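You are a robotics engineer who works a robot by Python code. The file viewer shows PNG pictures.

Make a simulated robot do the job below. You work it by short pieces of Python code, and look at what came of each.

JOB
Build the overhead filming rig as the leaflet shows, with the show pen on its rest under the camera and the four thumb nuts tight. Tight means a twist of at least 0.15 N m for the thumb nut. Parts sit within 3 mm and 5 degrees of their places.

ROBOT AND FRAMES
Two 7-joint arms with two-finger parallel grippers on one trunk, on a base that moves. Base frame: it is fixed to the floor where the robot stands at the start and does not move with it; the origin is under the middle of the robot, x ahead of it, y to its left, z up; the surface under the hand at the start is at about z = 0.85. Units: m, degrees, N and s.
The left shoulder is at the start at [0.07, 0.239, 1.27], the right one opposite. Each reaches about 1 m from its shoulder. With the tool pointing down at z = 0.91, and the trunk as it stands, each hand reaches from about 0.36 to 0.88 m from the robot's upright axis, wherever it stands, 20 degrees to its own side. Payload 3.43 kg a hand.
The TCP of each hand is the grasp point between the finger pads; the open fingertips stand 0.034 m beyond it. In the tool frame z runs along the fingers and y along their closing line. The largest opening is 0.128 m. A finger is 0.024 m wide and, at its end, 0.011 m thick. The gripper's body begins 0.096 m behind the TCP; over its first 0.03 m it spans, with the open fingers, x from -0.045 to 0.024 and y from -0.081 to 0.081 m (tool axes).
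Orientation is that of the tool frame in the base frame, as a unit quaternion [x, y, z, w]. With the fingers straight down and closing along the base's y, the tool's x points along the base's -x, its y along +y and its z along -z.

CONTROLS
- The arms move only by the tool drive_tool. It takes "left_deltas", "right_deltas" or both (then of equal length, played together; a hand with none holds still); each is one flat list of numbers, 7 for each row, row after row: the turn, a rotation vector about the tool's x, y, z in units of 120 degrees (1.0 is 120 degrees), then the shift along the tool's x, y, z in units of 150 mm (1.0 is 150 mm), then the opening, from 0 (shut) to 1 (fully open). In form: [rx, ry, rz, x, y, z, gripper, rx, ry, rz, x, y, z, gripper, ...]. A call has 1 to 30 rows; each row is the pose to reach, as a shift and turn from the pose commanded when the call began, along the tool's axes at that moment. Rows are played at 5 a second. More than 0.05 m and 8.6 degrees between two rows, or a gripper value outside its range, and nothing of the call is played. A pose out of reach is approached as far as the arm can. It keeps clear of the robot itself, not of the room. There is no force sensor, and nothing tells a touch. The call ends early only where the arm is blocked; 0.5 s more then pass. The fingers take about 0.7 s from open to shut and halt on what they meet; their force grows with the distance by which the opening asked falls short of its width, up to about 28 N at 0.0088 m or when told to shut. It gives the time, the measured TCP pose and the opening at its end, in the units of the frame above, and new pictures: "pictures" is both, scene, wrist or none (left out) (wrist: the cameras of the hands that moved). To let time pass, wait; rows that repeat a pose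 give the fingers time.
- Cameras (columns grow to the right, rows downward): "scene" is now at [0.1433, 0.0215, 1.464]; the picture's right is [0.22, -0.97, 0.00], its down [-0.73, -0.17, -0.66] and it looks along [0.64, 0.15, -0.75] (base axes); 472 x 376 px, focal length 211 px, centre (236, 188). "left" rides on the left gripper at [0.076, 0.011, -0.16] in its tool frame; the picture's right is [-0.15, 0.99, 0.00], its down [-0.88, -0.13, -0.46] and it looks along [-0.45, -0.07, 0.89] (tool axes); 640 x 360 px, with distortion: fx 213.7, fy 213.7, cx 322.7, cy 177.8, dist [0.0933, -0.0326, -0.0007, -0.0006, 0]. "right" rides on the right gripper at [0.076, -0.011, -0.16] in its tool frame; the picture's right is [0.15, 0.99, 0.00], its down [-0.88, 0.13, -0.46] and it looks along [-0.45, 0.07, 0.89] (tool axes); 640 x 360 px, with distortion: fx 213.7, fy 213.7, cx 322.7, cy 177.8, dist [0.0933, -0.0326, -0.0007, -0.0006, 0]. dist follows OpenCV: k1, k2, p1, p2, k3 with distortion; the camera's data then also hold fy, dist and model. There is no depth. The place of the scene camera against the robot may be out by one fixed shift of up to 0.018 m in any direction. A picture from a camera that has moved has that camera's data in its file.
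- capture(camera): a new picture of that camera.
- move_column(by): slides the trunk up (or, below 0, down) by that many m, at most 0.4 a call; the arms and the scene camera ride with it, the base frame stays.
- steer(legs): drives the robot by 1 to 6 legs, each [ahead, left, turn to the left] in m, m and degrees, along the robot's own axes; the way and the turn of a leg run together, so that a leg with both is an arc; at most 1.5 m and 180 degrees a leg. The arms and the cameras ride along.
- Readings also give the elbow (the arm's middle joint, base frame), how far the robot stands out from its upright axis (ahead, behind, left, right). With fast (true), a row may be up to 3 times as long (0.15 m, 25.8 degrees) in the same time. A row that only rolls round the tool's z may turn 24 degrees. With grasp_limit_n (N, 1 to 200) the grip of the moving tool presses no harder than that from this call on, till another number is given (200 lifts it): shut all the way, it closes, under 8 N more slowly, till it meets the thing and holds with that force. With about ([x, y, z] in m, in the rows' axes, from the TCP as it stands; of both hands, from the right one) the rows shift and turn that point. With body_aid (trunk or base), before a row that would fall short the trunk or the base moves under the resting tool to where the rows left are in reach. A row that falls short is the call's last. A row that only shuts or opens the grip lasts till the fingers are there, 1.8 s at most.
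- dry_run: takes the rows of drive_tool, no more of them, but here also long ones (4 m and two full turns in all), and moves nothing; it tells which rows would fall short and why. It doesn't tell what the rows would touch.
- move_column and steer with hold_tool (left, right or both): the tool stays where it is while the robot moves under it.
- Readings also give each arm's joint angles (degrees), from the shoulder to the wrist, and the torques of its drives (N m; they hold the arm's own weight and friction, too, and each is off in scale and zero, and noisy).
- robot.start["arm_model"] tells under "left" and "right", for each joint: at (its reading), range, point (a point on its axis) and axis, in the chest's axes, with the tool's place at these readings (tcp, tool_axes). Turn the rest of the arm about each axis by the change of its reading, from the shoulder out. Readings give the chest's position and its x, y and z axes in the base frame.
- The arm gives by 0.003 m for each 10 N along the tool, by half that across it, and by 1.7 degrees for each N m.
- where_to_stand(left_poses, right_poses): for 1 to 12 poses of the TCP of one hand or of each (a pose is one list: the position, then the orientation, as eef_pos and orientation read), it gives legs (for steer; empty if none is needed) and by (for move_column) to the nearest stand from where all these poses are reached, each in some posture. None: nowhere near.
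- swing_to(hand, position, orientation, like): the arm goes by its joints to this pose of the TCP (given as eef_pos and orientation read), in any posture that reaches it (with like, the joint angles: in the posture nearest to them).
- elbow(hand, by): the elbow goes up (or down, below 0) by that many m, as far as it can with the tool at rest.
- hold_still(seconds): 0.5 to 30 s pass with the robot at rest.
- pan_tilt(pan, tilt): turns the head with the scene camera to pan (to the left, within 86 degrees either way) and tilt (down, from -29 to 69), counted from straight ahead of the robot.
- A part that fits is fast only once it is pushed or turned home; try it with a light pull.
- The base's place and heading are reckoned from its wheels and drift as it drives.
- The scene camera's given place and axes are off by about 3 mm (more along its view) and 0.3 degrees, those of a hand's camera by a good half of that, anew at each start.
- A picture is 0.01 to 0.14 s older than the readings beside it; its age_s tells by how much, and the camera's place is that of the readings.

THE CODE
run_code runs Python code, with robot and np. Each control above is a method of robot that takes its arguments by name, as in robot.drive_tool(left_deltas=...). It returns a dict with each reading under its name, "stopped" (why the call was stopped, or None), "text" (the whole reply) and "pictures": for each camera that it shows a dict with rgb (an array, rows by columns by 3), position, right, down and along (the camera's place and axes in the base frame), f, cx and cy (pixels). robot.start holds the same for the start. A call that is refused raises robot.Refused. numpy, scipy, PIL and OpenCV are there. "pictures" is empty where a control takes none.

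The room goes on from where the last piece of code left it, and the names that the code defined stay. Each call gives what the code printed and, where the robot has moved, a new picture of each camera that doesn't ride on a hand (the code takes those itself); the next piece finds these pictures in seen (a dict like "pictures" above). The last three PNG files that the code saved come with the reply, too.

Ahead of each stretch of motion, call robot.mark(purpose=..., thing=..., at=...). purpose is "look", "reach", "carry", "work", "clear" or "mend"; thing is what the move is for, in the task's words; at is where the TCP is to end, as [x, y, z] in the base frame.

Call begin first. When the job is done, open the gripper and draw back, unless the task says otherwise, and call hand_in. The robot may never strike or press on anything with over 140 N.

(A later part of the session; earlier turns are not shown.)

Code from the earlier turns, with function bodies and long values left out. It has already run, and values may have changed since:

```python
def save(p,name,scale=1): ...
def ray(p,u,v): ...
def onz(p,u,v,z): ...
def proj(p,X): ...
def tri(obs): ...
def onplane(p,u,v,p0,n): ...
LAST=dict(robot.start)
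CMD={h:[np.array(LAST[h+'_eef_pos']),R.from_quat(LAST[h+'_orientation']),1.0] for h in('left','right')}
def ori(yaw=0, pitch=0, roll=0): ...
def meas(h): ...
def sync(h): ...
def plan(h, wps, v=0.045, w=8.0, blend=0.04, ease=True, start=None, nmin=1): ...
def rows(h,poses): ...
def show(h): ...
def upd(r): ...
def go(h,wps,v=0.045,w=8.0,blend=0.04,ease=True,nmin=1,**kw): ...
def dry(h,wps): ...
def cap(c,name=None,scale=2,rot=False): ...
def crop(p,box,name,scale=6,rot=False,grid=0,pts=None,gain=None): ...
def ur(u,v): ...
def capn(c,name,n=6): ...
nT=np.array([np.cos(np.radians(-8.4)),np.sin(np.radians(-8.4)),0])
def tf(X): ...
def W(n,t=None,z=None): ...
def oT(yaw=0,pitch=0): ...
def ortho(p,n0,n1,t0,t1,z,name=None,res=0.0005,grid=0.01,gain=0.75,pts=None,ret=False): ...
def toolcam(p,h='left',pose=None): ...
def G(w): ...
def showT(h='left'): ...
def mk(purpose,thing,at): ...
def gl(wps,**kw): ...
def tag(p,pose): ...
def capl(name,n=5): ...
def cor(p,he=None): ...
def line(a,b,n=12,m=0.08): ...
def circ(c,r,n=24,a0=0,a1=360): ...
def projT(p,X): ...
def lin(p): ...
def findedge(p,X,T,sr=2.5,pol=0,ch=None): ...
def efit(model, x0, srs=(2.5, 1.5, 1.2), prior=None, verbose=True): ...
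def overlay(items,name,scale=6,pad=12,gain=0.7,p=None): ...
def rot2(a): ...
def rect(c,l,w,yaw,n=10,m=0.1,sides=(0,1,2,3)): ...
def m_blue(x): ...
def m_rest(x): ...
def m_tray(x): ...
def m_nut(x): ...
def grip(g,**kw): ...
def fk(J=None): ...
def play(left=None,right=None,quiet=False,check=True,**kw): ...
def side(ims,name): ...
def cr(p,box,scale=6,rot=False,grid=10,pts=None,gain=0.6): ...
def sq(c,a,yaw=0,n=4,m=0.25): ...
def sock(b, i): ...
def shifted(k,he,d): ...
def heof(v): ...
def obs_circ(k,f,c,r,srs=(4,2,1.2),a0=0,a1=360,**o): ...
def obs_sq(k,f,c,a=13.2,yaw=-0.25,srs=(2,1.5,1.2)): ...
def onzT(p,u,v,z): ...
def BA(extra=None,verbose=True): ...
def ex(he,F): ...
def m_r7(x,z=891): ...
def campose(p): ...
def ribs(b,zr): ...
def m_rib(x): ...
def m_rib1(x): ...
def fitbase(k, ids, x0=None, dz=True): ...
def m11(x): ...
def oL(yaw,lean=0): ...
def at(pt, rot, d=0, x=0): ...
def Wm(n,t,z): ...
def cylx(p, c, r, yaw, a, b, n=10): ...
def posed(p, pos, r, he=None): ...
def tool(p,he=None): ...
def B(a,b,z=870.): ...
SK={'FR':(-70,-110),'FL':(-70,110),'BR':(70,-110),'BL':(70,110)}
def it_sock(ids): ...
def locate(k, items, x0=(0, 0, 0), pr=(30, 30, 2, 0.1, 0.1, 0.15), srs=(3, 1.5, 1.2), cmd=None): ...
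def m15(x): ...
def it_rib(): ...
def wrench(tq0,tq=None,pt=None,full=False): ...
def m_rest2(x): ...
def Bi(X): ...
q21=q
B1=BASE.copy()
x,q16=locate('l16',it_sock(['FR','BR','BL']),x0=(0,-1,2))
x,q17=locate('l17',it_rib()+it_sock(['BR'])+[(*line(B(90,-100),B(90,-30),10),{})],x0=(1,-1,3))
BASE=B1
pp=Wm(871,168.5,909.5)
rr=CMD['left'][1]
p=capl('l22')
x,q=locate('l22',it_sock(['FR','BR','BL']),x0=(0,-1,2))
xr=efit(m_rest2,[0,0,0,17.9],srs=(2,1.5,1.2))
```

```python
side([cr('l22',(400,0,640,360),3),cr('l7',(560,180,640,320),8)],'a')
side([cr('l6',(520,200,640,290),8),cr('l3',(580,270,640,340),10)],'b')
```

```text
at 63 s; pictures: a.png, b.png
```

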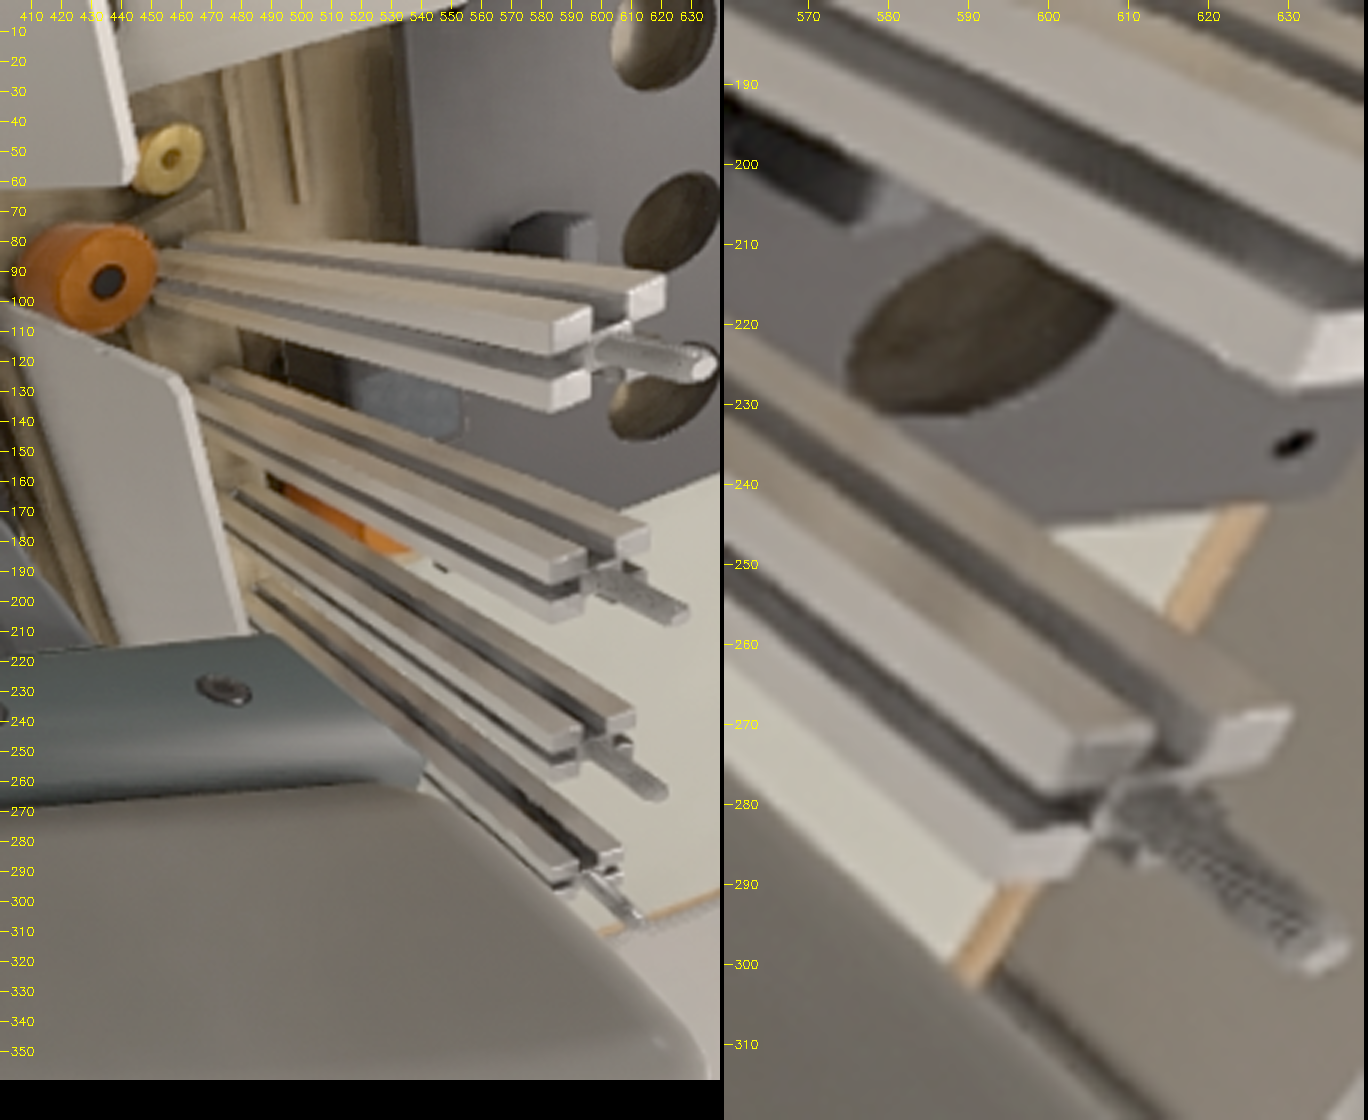

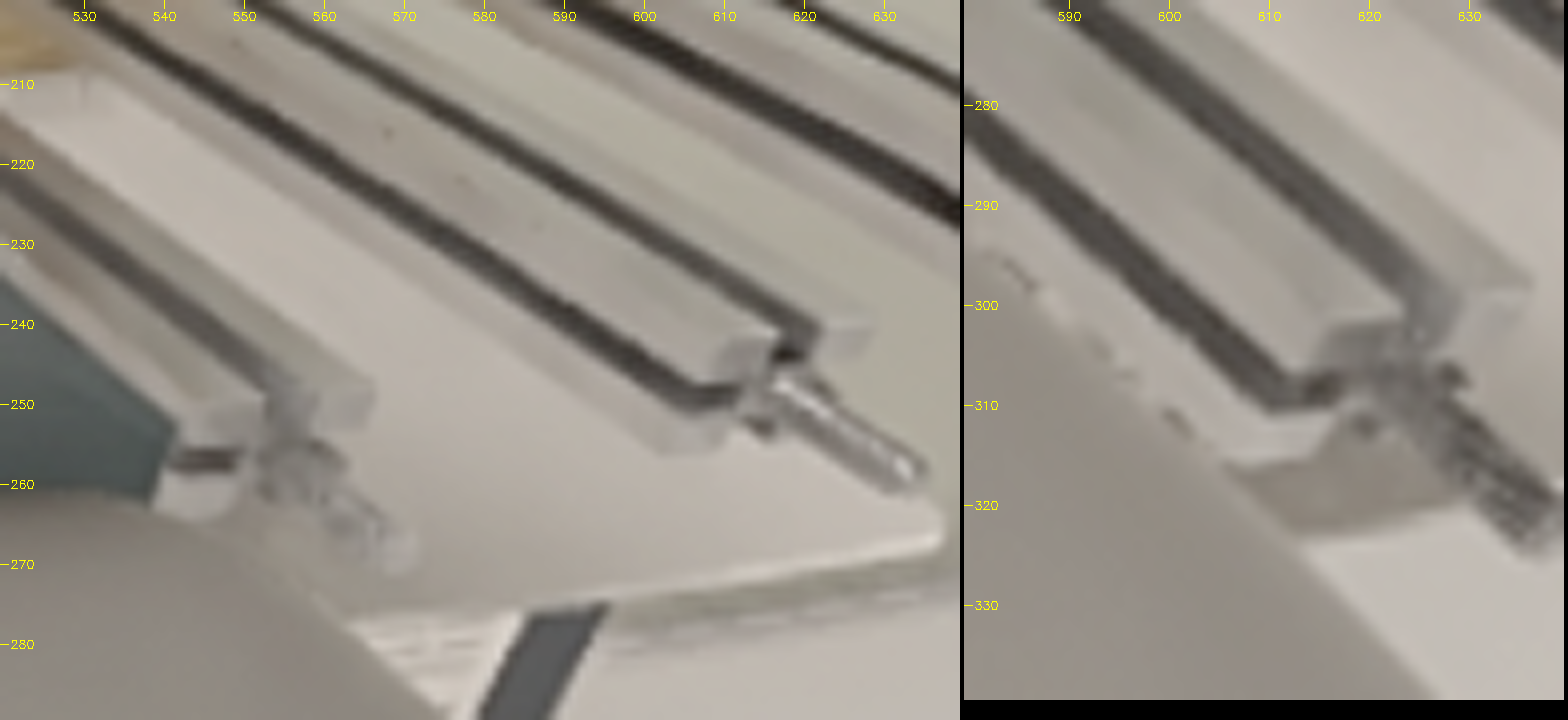

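```python
def triT(obs):
    X,e=tri([(cor(k) if isinstance(k,str) else k,u,v) for k,u,v in obs]); return tf(X)*1000,e
print('B tip',triT([('l22',625,205),('l7',633.5,298),('l6',569,268.5),('l3',637,323)]))
print('C tip',triT([('l22',618.5,263.5),('l6',633,258.5)]))
print('B FR corner',triT([('l22',616,174.5),('l7',630.5,268),('l6',544,250.5),('l3',616,303)]))
print('C FR corner',triT([('l22',611.5,236.5),('l6',610.5,243)]))
for nm,u,v in(('A',634,120.5),('B',625,205),('C',618.5,263.5),('D',610,305)): print(nm,onzT('l22',u,v,1038))
ortho(cor('l22'),0.66,0.73,0.16,0.42,1.018,'a',res=0.0002,gain=0.8)
```

```text
B tip (array([ 695.2335,  256.1469, 1040.6641]), [array([-2.2, -1.1]), array([0.6, 0.5]), array([-0.9, -0.2]), array([1.8, 0.5])])
C tip (array([ 695.1689,  314.4609, 1040.8549]), [array([-0.1, -0.1]), array([0., 0.])])
B FR corner (array([ 685.9709,  246.0483, 1025.6515]), [array([-1.9, -0.7]), array([1. , 0.5]), array([0.2, 0.1]), array([0.5, 0. ])])
C FR corner (array([ 686.622 ,  304.7688, 1026.6139]), [array([0.1, 0.1]), array([-0.2, -0.1])])
A [ 689.251   201.6222 1038.    ]
B [ 691.1161  261.3527 1038.    ]
C [ 692.1387  319.7451 1038.    ]
D [ 695.6096  373.4889 1038.    ]
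at 63 s; pictures: a.png
```

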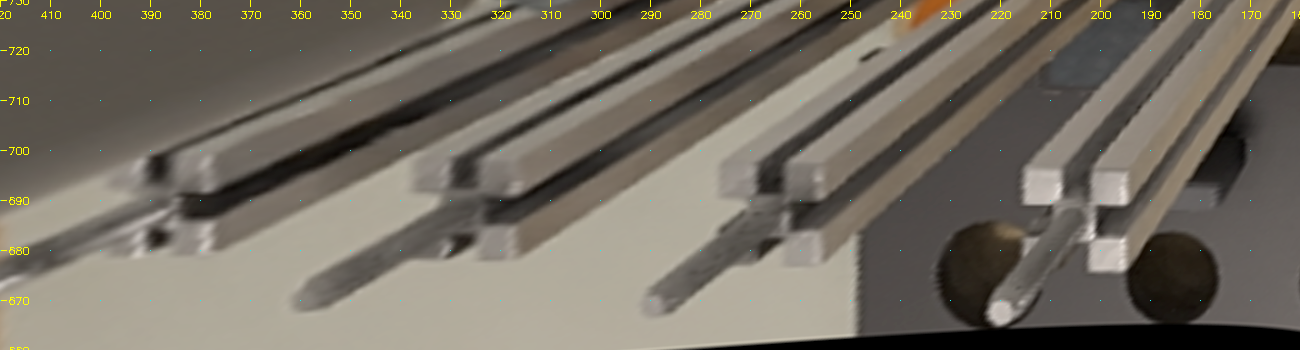

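```python
r15=oT(-0.3,15)
PA=np.array([694,198,1003.])
mk('reach','post',at(PA,r15,15))
gl([(Wm(850,170,1090),oT(55,3),G(0.05)),(Wm(720,195,1110),oT(5,14),G(0.04)),(at(PA+[0,0,45],r15,15),r15)],blend=0.04)
p=capl('l23'); print((tf(campose(p)[0])*1000).round(1))
side([cr(p,(180,0,560,240),4)],'a')
ortho(p,0.66,0.73,0.16,0.36,1.026,'b',res=0.00015,gain=0.8)
```

```text
T pos [ 688.4  196.7 1065.4] cmd [ 690.1  198.  1062.5] rot err [ 0.02 -0.22 -0.1 ] w 0.0409 J [67.9, 87.4, -78.7, 137.3, -114.0, 80.8, -98.7] tq [8.79, 8.53, 10.43, 0.14, -0.61, 0.13, 0.04] elbow [0.5284 0.5185 1.3352] chest z 1.35 t 66.3
[ 688.5  197.3 1064.1]
at 66 s; pictures: scene, a.png, b.png
```

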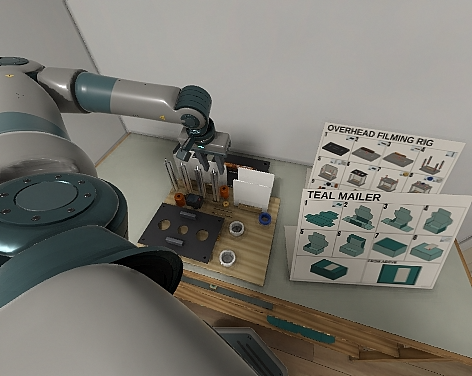

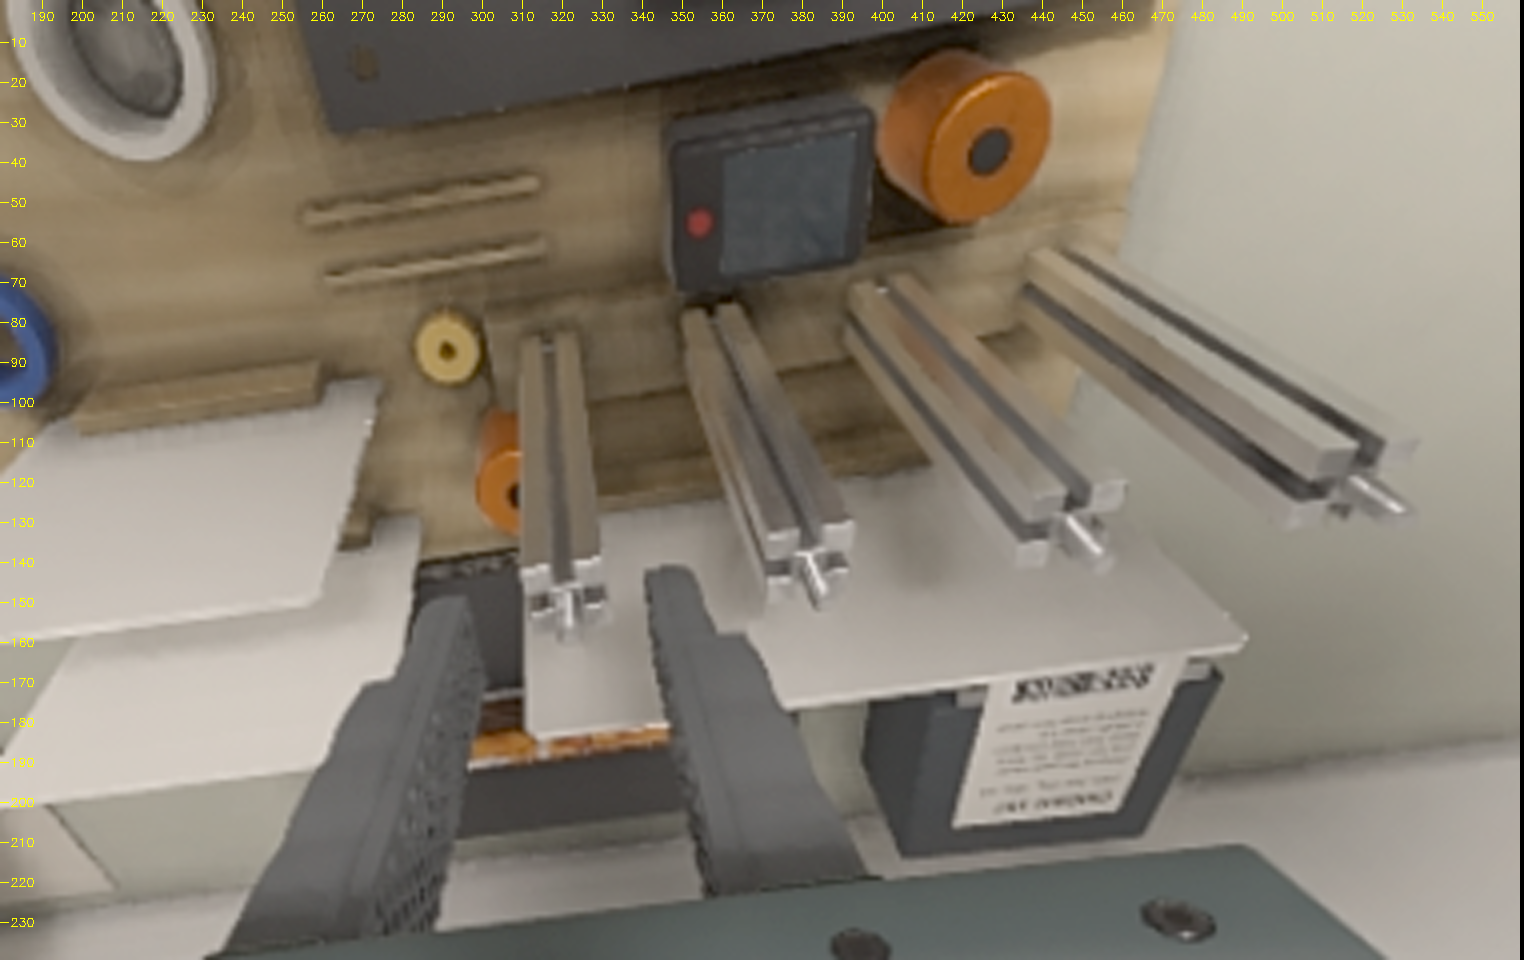

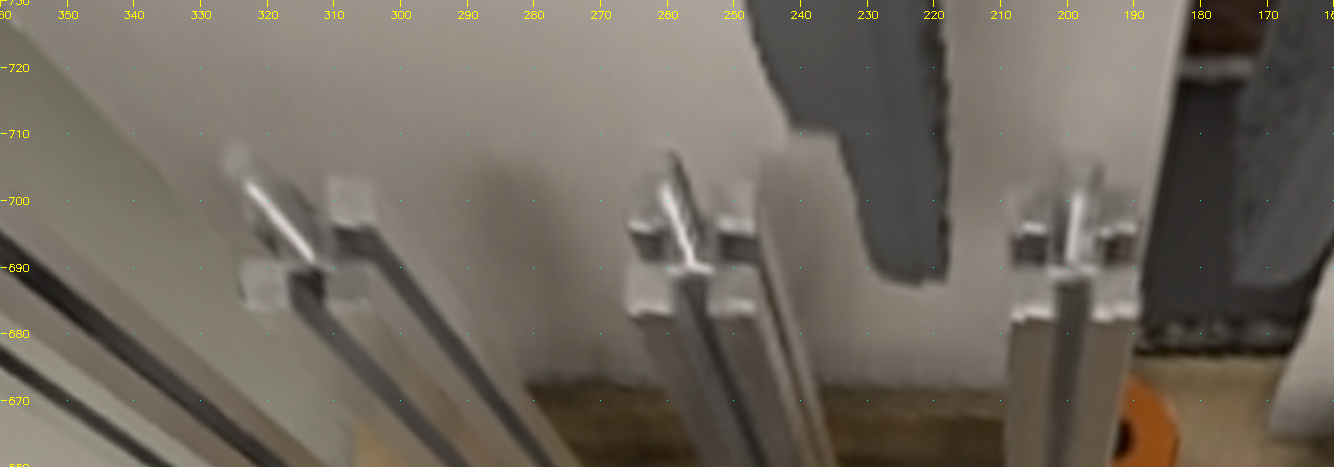

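```python
PA=np.array([694.8,199.3,1002.])
mk('reach','post',at(PA,r15,15))
gl([(at(PA,r15,15),r15)],v=0.025)
grip(0)
p=capl('l24')
mk('carry','post',at(B(70,-110,997),r15,15))
gl([(at(PA+[0,0,40],r15,15),r15)],v=0.02)
p=capl('l25')
side([cr('l24',(270,40,380,235),5),cr('l25',(270,40,380,235),5),cr('l25',(300,60,345,110),12)],'a')
```

```text
T pos [ 690.3  199.7 1018.3] cmd [ 690.9  199.3 1016.5] rot err [-0.01 -0.33  0.13] w 0.0409 J [62.6, 86.1, -82.1, 135.2, -120.9, 75.4, -96.9] tq [9.01, 10.16, 10.06, 0.42, -0.62, 0.14, 0.05] elbow [0.538  0.5185 1.3246] chest z 1.35 t 67.6
T pos [ 690.3  199.6 1018.3] cmd [ 690.9  199.3 1016.5] rot err [ 0.11 -0.33  0.15] w 0.0198 J [62.6, 86.1, -82.1, 135.2, -120.8, 75.5, -96.9] tq [10.06, 9.04, 10.56, 0.35, -0.48, 0.14, 0.02] elbow [0.5359 0.516  1.3268] chest z 1.35 t 68.1
T pos [ 690.3  199.1 1057.9] cmd [ 690.9  199.3 1056.5] rot err [ 0.11 -0.33  0.15] w 0.0198 J [65.9, 87.3, -78.0, 136.7, -114.9, 79.9, -98.9] tq [10.19, 8.66, 11.18, 0.31, -0.51, 0.29, 0.03] elbow [0.5303 0.5177 1.3339] chest z 1.35 t 69.7
at 70 s; pictures: scene, a.png
```

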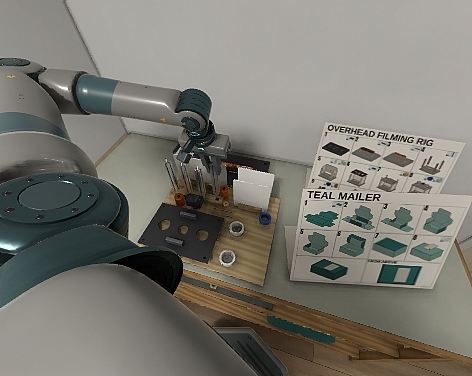

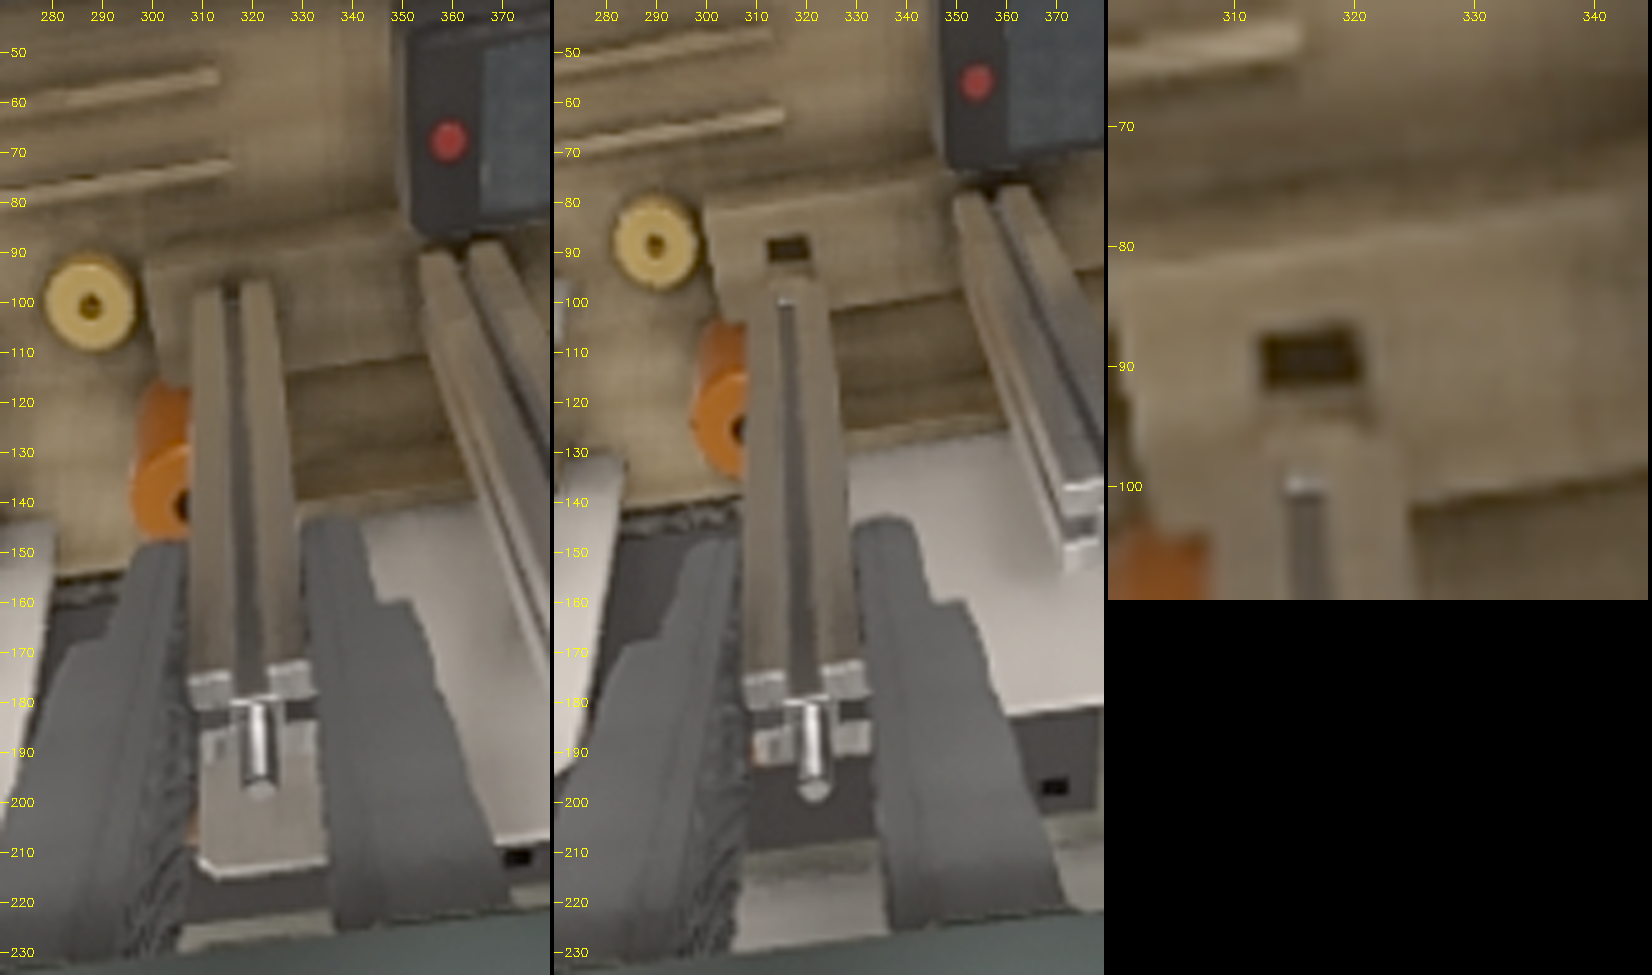

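```python
def hand(k,r,he=None): return posed(k,np.zeros(3),r,he)   # table axes, origin at TCP (mm)
def post_pt(x,a,b,h):  # x: dn,dt,dz of the top centre, tilt n,t (mm per 150); h below the top
    return np.array([x[0]+a+x[3]*h/150,x[1]+b+x[4]*h/150,x[2]-h])
def it_post(x,L=150,hw=10,bottom=True):
    P=lambda a,b,h:post_pt(x,a,b,h); out=[]
    out+=[(*line(P(-hw,s*2.6,8),P(-hw,s*2.6,L-5),16),{}) for s in(1,-1)]
    out+=[(*line(P(-hw,s*hw,60),P(-hw,s*hw,L-3),12),{}) for s in(1,-1)]
    out+=[(*line(P(-hw,s*3.5,0),P(-hw,s*9,0),4),{}) for s in(1,-1)]
    if bottom: out+=[(*line(P(-hw,s*3.5,L),P(-hw,s*9,L),4),{}) for s in(1,-1)]
    return out
q=hand('l24',r15)
for L_ in(148,150,152):
    xp=efit(lambda x:[(q,*i) for i in it_post(x,L_,x[5])],[3.2,0,7,0,0,10],prior=[5,3,5,.3,.5,.3],srs=(3,1.5,1))
xp=efit(lambda x:[(q,*i) for i in it_post(x,150,x[5])],[3.2,0,7,0,0,10],prior=[5,3,5,.3,.5,.3],srs=(3,1.5,1))
for k in('l23','l24','l25'):
    efit(lambda x:[(cor(k),*circ([x[0],x[1],870.3],x[2],28),{})],[686,160.5,11])
p=cor('l25')
for z in(874,876): efit(lambda x:[(p,*e,{}) for e in rect([x[0],x[1],z],13.2,x[2],0,4,0.25,sides=(1,2,3))],[694,199,13.2],srs=(2,1.2))
pts=np.concatenate([projT(q,i[0]) for i in it_post(xp,150,xp[5])])
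side([cr(q,(295,80,345,205),9,pts=pts),cr('l25',(295,80,345,205),9,gain=1.0)],'a')
```

```text
fit [ 7.31  0.16  4.35 -1.92 -0.67 10.13] sd [3.96 0.55 4.38 2.07 0.45 0.23] med res 0.20 n=76
fit [ 7.98  0.06  3.68 -1.42 -0.7  10.21] sd [3.95 0.54 4.37 2.03 0.44 0.23] med res 0.20 n=77
fit [ 8.49 -0.01  3.17 -0.87 -0.75 10.29] sd [3.2  0.45 3.54 1.62 0.39 0.19] med res 0.19 n=77
fit [ 7.98  0.06  3.68 -1.42 -0.7  10.21] sd [3.95 0.54 4.37 2.03 0.44 0.23] med res 0.20 n=77
fit [685.39 161.01  10.79] sd [0.06 0.06 0.04] med res 0.09 n=28
fit [686.27 161.03  10.87] sd [0.04 0.04 0.03] med res 0.07 n=28
fit [685.63 160.72  10.89] sd [0.05 0.04 0.03] med res 0.07 n=28
fit [694.02 198.5   13.66] sd [0.05 0.05 0.11] med res 0.05 n=11
fit [693.32 198.59  13.58] sd [0.05 0.05 0.11] med res 0.05 n=11
at 70 s; pictures: a.png
```

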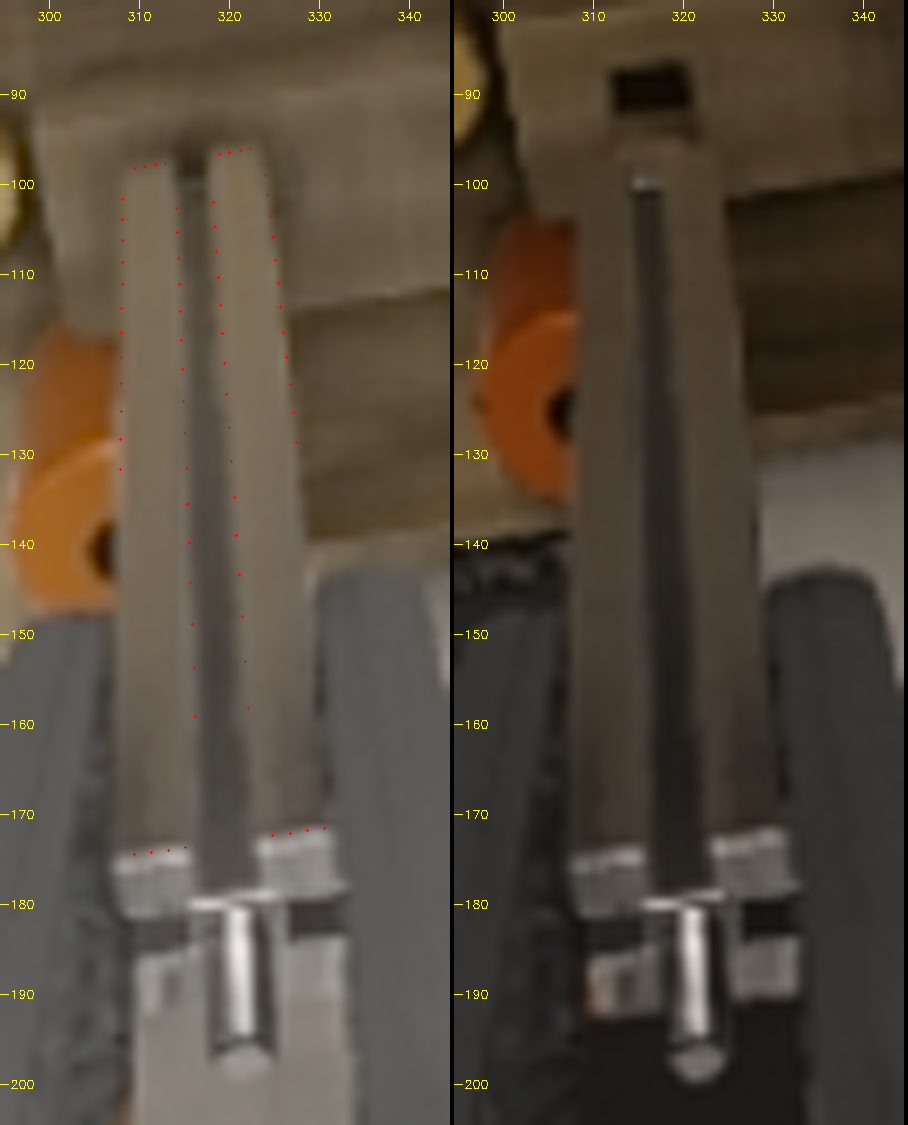

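```python
p=cor('l24'); tcp=tf(campose(p)[0])*1000; print(tcp)
def onn(p,u,v,n): return tf(onplane(p,u,v,W(n/1000,0,0),nT))*1000
uvb=projT(q,post_pt(xp,-xp[5],0,150)); uvt=projT(q,post_pt(xp,-xp[5],0,0)); print(uvb,uvt)
for n in(683,684,685): print(n,onn(p,*uvb,n),onn(p,*uvt,n),'tenon',onn(p,316.5,94.7,n+4),'stud',onn(p,321.4,197.3,n+10))
mk('carry','post',at(B(70,-110,997),r15,15))
gl([(at([700,190,1185],r15,15),r15),(at(B(55,-110,1185),r15,15),r15),(at(B(70,-110,1100),r15,15),r15),(at(B(70,-110,1020),r15,15),r15)],blend=0.04)
p=capl('l26'); print((tf(campose(p)[0])*1000).round(1))
side([cr(p,(0,0,640,360),2),cr(p,(290,70,345,130),10)],'a')
```

```text
[ 690.2417  198.7164 1016.9193]
[315.8648  97.1246] [319.9792 173.0346]
683 [683.     199.0747 881.1422] [ 683.      199.3386 1026.3578] tenon [687.     199.6075 863.5657] stud [ 693.      198.3142 1042.358 ]
684 [684.     198.9555 878.6266] [ 684.      199.2219 1025.1994] tenon [688.     199.4975 860.9824] stud [ 694.      198.1988 1041.4353]
685 [685.     198.8364 876.1111] [ 685.      199.1053 1024.041 ] tenon [689.     199.3874 858.3992] stud [ 695.      198.0833 1040.5127]
T pos [ 938.2   55.  1039.6] cmd [ 936.7   56.1 1034.5] rot err [-0.01 -0.33  0.13] w 0.0198 J [74.1, 54.3, -77.2, 85.6, -112.5, 81.2, -119.7] tq [24.53, 5.1, 12.54, 0.12, -0.62, 0.0, 0.02] elbow [0.6733 0.3306 1.2803] chest z 1.3484 t 73.2
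[ 938.9   55.2 1038.9]
at 73 s; pictures: scene, a.png
```

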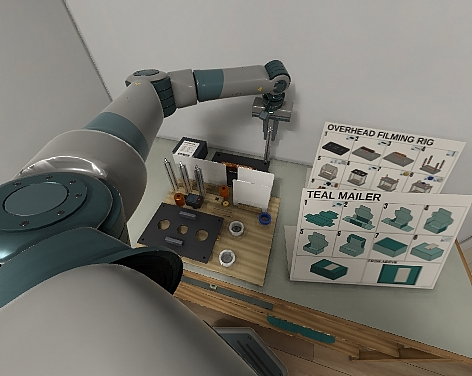

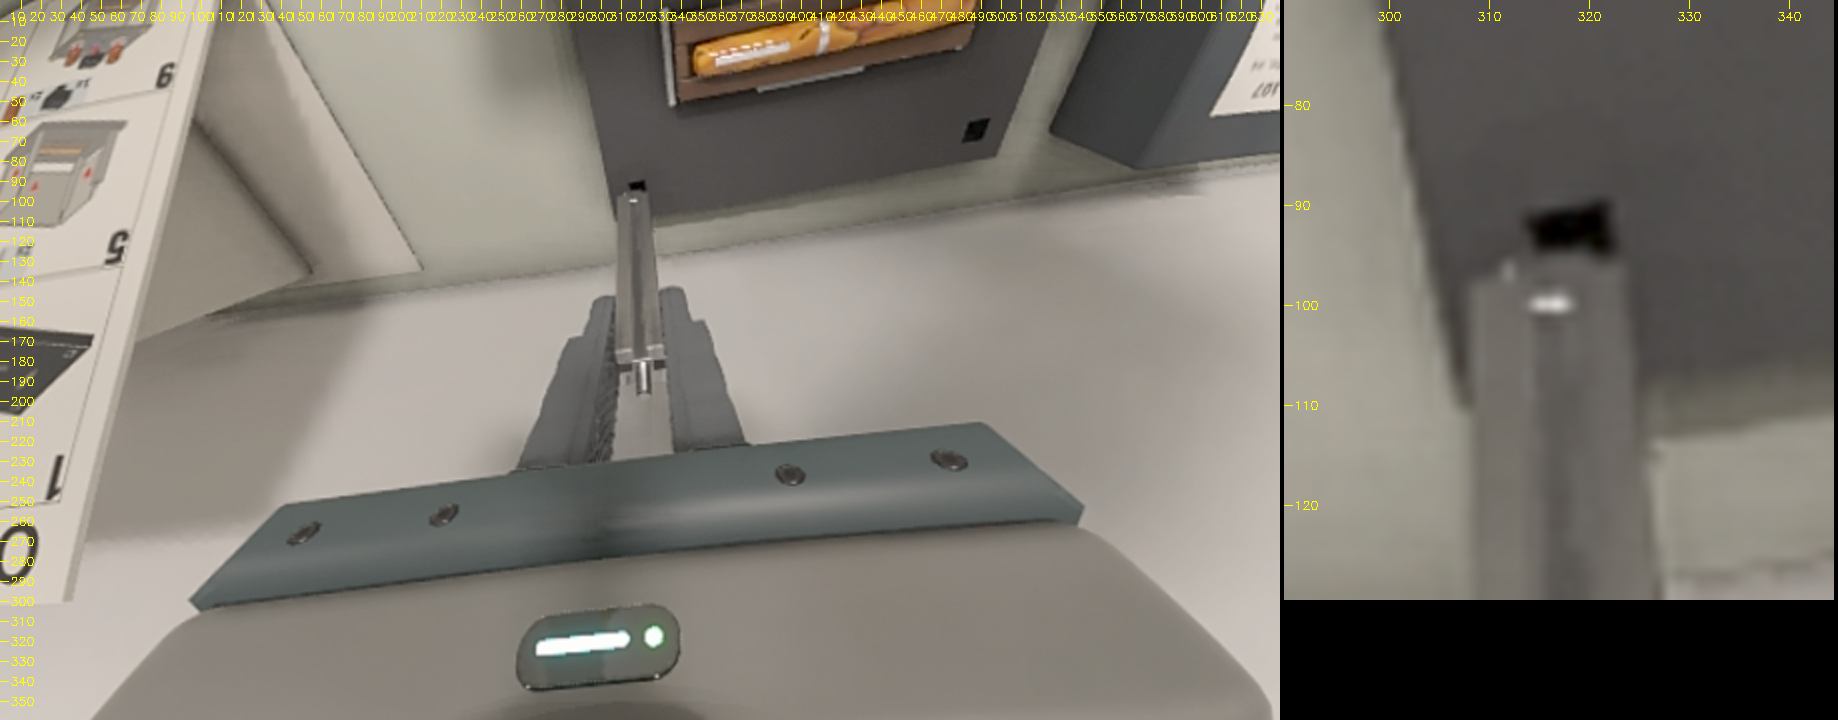

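```python
def sock_sides(i,sides): return [(*e,{}) for e in rect(B(*SK[i]),13.2,13.2,BASE[2],5,0.22,sides=sides)]
def edge(a,b,n=12,z=870.,**o): return [(*line(B(*a,z),B(*b,z),n),o)]
def tenon(k,r,h=157.,uv=None,sr=1.5,w=4):
    # front bottom edge of the tenon (12 mm square), h below the TCP
    q=hand(k,r); return q
items=it_sock(['BL'])+sock_sides('BR',(2,))+edge((20,-130),(80,-130))+edge((90,-80),(90,100),20)+edge((20,130),(80,130))+[(*line(B(64,-116.6),B(69,-116.6),3),{}),(*line(B(64,-103.4),B(69,-103.4),3),{})]
x,q=locate('l26',items,x0=(2,-1,4))
tcp=tf(CMD['left'][0])*1000+x[:3]
uv=(316.5,94.9)
for h in(155,157,159):
    X=onzT(q,*uv,tcp[2]-h); print(h,X,'offset from socket',Bi(X)[:2]+[6,0]-SK['BR'])
# side position from the post's lower body
def m_side(y):
    P=lambda b,h:np.array([tcp[0]-5.8,y[0]+b,tcp[2]-h])
    return [(q,*line(P(s*y[1],120),P(s*y[1],138),8),{}) for s in(1,-1)]
y=efit(m_side,[tcp[1]+0.5,10]); print('t offset',y[0]-B(*SK['BR'])[1])
side([cr(q,(290,70,345,130),14,pts=np.concatenate([projT(q,i[0]) for i in items]+[projT(q,i[1]) for i in m_side(y)]))],'a')
```

```text
fit [-2.56 -2.35  3.98  0.13 -0.09 -0.98] sd [0.89 0.86 1.   0.26 0.21 0.15] med res 0.19 n=73
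true TCP [ 934.11   53.72 1038.46]
155 [931.3544  54.3603 883.4649] offset from socket [-3.179  -1.7719]
157 [932.1223  54.257  881.4649] offset from socket [-2.4103 -1.8681]
159 [932.8901  54.1537 879.4649] offset from socket [-1.6415 -1.9643]
fit [53.61  9.68] sd [0.03 0.03] med res 0.05 n=16
t offset -2.4329532340578197
at 73 s; pictures: a.png
```

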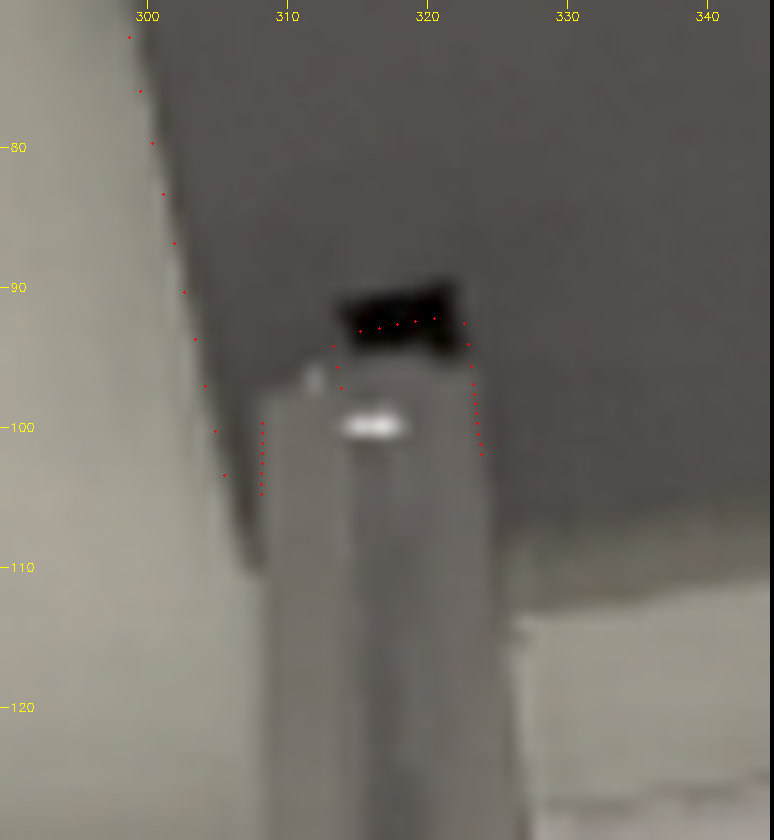

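```python
def it_sock(ids): return [(*sq(B(*SK[i]),13.2,BASE[2],5),dict(pol=1)) for i in ids]
def sock_sides(i,sides): return [(*e,dict(pol=1)) for e in rect(B(*SK[i]),13.2,13.2,BASE[2],5,0.22,sides=sides)]
items=it_sock(['BL'])+sock_sides('BR',(2,))+[(*line(B(63.5,-116.6),B(66.5,-116.6),3),dict(pol=1)),(*line(B(68,-103.4),B(63.5,-103.4),3),dict(pol=1))]+edge((-18,-82.75),(20,-82.75),8,874.3,pol=-1)
x,q=locate('l26',items,x0=(2,-1,4),srs=(2.5,1.5,1))
tcp=tf(CMD['left'][0])*1000+x[:3]
for h in(155,157,159):
    X=onzT(q,*uv,tcp[2]-h); print(h,X,'offset from socket',Bi(X)[:2]+[6,0]-SK['BR'])
y=efit(m_side,[tcp[1]+0.5,10]); print('t offset',y[0]-B(*SK['BR'])[1])
pts=np.concatenate([projT(q,i[0]) for i in items]+[projT(q,i[1]) for i in m_side(y)])
side([cr(q,(290,70,345,130),14,pts=pts),cr(q,(320,10,510,90),5,pts=pts)],'a')
```

```text
fit [ 0.84 -1.77  4.86 -0.08  0.01 -0.19] sd [0.22 0.18 0.33 0.07 0.06 0.03] med res 0.08 n=45
true TCP [ 937.5    54.29 1039.35]
155 [934.4736  54.3432 884.3473] offset from socket [-0.0599 -1.7602]
157 [935.2389  54.2434 882.3473] offset from socket [ 0.7064 -1.853 ]
159 [936.0042  54.1437 880.3473] offset from socket [ 1.4726 -1.9457]
fit [53.63  9.68] sd [0.02 0.02] med res 0.05 n=16
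t offset -2.417867989914491
at 73 s; pictures: a.png
```

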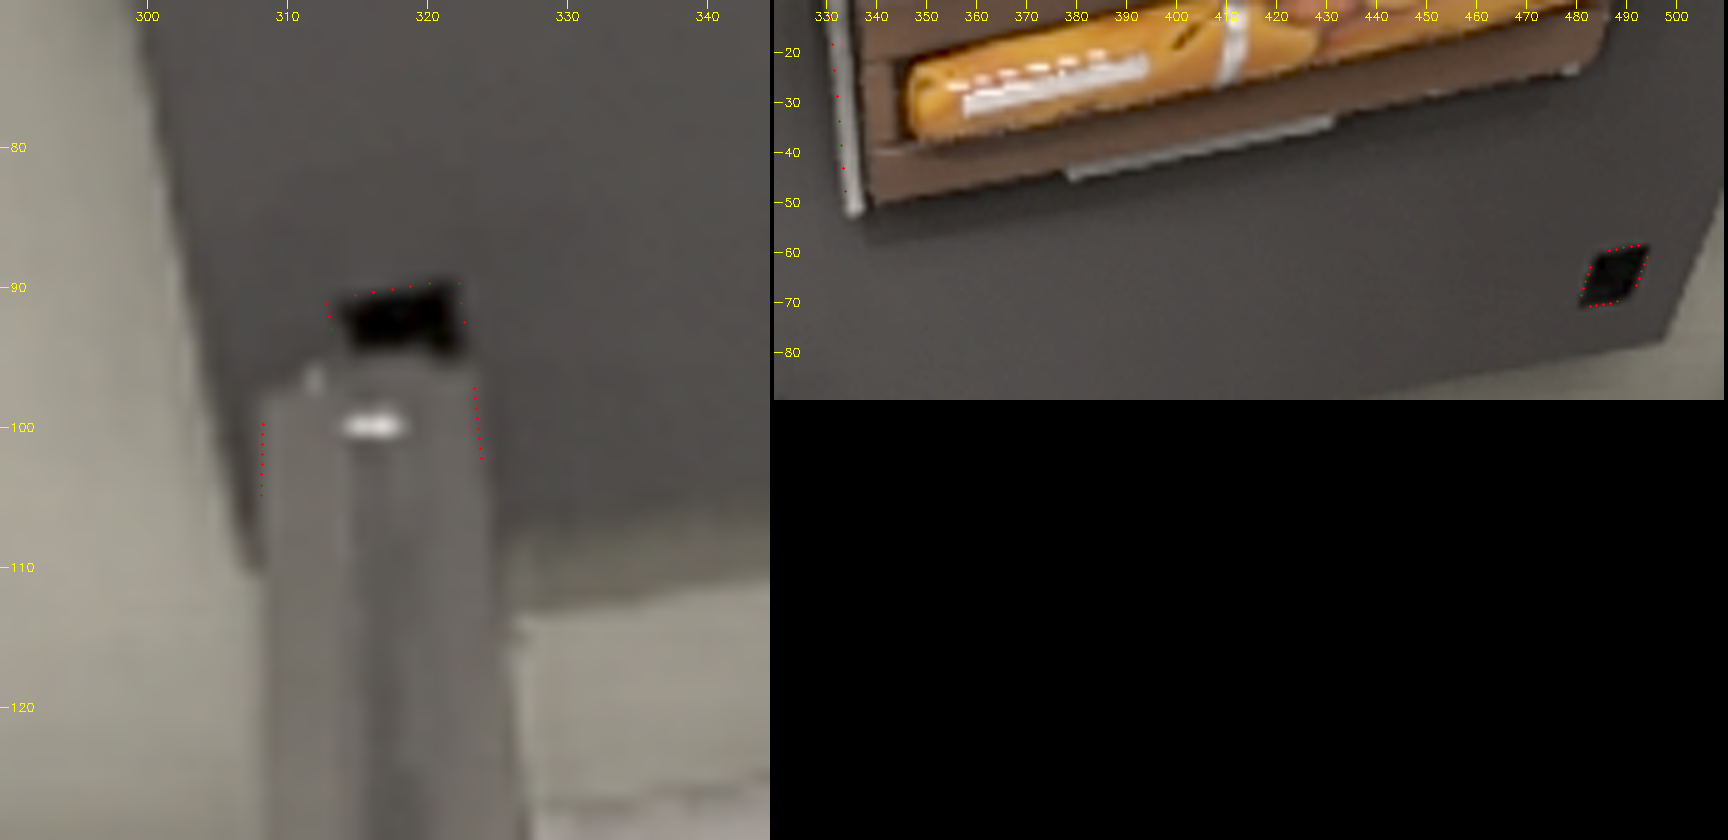

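```python
def rel(*ds,v=0.004,rot=None,g=None,**kw):
    p0=CMD['left'][0]; return gl([(p0+Wm(*d),rot,g) for d in ds],v=v,blend=0.002,**kw)
def F(full=False):
    f=wrench(TQ0,full=full); print('force',f.round(1)); return f
TQ0=list(LAST['left_joint torques'])
mk('work','post',CMD['left'][0]+Wm(-1,2.3,-31))
rel((-1,2.3,-6),(-1,2.3,-17.3),v=0.004); F()
p=capl('l27'); print((tf(campose(p)[0])*1000).round(1))
side([cr(p,(290,70,345,130),12),cr(p,(280,70,360,210),5)],'a')
```

```text
T pos [ 936.7   57.7 1020.3] cmd [ 935.7   58.4 1017.2] rot err [ 0.15 -0.66  0.04] w 0.0198 J [72.4, 54.5, -77.6, 85.9, -113.7, 79.3, -119.0] tq [23.42, 5.5, 12.09, 0.47, 0.01, 0.29, 0.01] elbow [0.6717 0.3335 1.274 ] chest z 1.3484 t 74.8
force [-2.7  0.5 -0.2]
[ 936.2   56.4 1020.1]
at 75 s; pictures: scene, a.png
```

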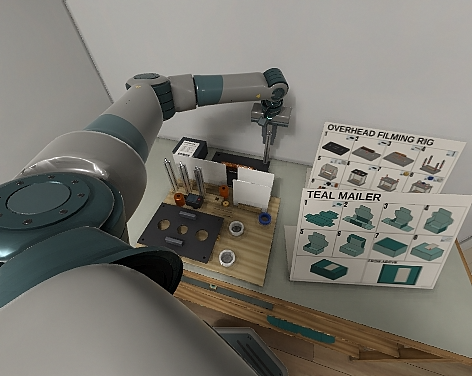

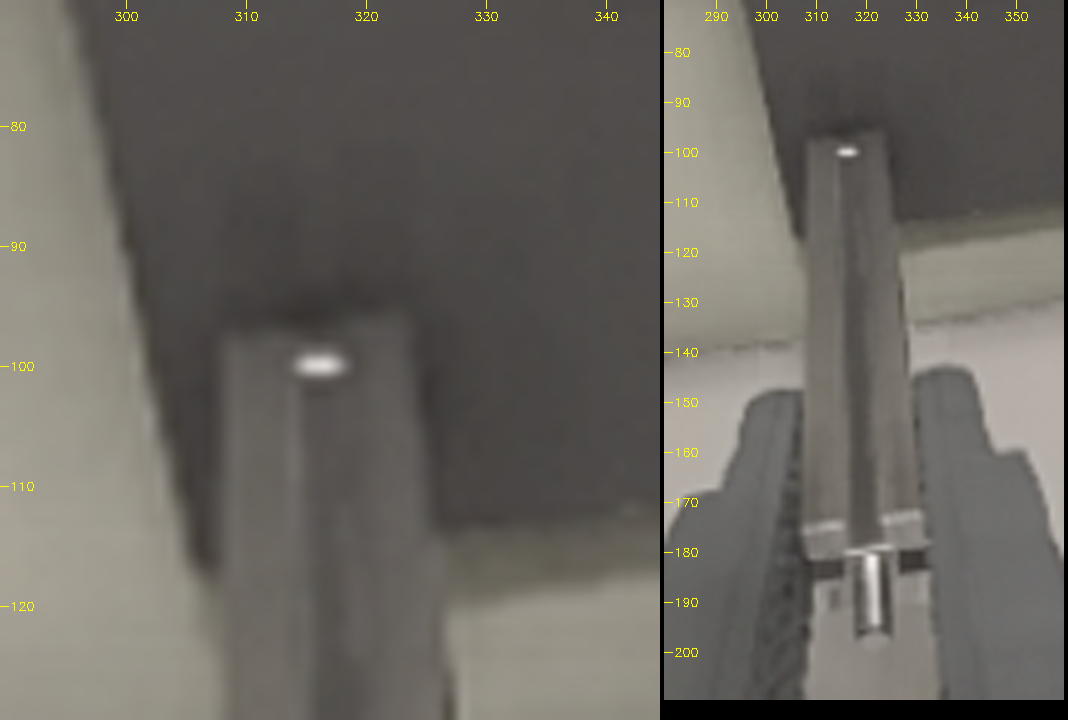

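```python
rel((1,0,-11),v=0.004); F()
p=capl('l28'); print((tf(campose(p)[0])*1000).round(1))
rel((0,0,-6),v=0.003); F()
p=capl('l29'); print((tf(campose(p)[0])*1000).round(1))
side([cr(k,(280,70,360,210),6) for k in('l27','l28','l29')],'a')
```

```text
T pos [ 937.8   58.1 1012.3] cmd [ 936.7   58.4 1006.2] rot err [ 0.14 -0.55  0.04] w 0.0198 J [71.7, 54.2, -77.7, 85.2, -113.9, 78.5, -119.2] tq [18.0, 3.96, 8.76, -0.28, 0.37, 0.24, -0.03] elbow [0.6744 0.3326 1.2687] chest z 1.3486 t 76.1
force [ -1.2  -0.7 -10. ]
[ 935.9   57.3 1011.7]
T pos [ 937.7   58.2 1012.3] cmd [ 936.7   58.4 1000.2] rot err [ 0.03 -0.56  0.02] w 0.0198 J [71.7, 54.1, -77.7, 84.7, -113.9, 78.4, -119.5] tq [11.43, 2.03, 5.12, 0.15, 1.24, 0.46, 0.03] elbow [0.6672 0.3308 1.2686] chest z 1.3482 t 77.3
force [ -2.6  -2.  -19.7]
[ 935.9   57.3 1011.6]
at 77 s; pictures: scene, a.png
```

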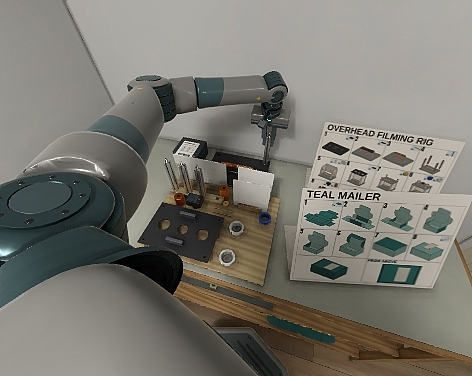

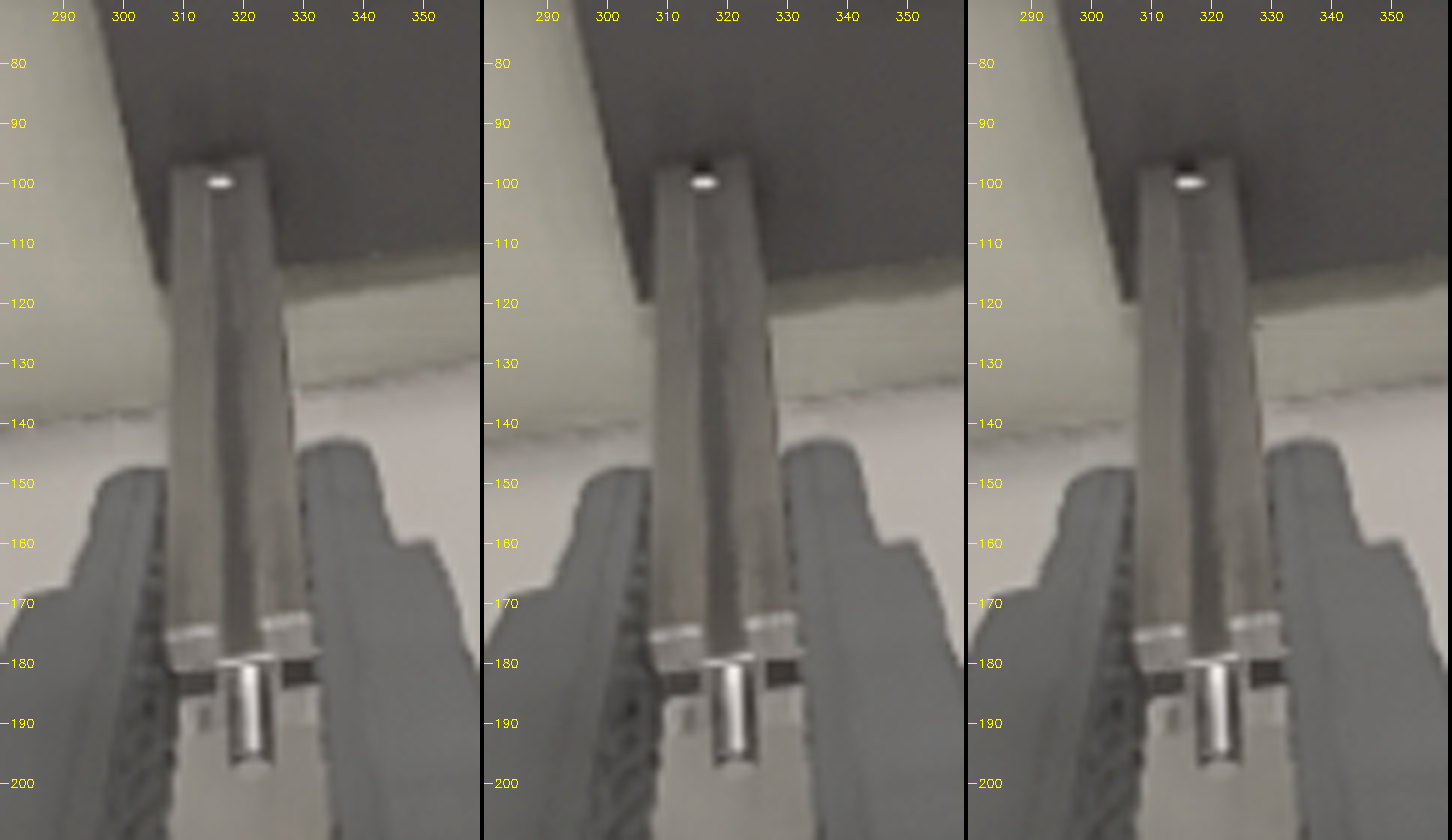

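```python
rel((0,0,15),v=0.005); F()
p=capl('l30'); print((tf(campose(p)[0])*1000).round(1))
side([cr(k,(280,70,360,210),6) for k in('l29','l30')],'a')
```

```text
T pos [ 936.6   59.  1012.5] cmd [ 936.7   58.4 1015.2] rot err [-0.01 -0.33  0.13] w 0.0198 J [71.8, 54.4, -77.7, 85.4, -113.8, 78.7, -119.2] tq [29.11, 6.03, 14.76, 1.05, -0.44, 0.38, 0.04] elbow [0.6688 0.3288 1.2715] chest z 1.3481 t 78.5
force [-3.7  1.2  8.6]
[ 937.6   57.7 1011.6]
at 79 s; pictures: scene, a.png
```

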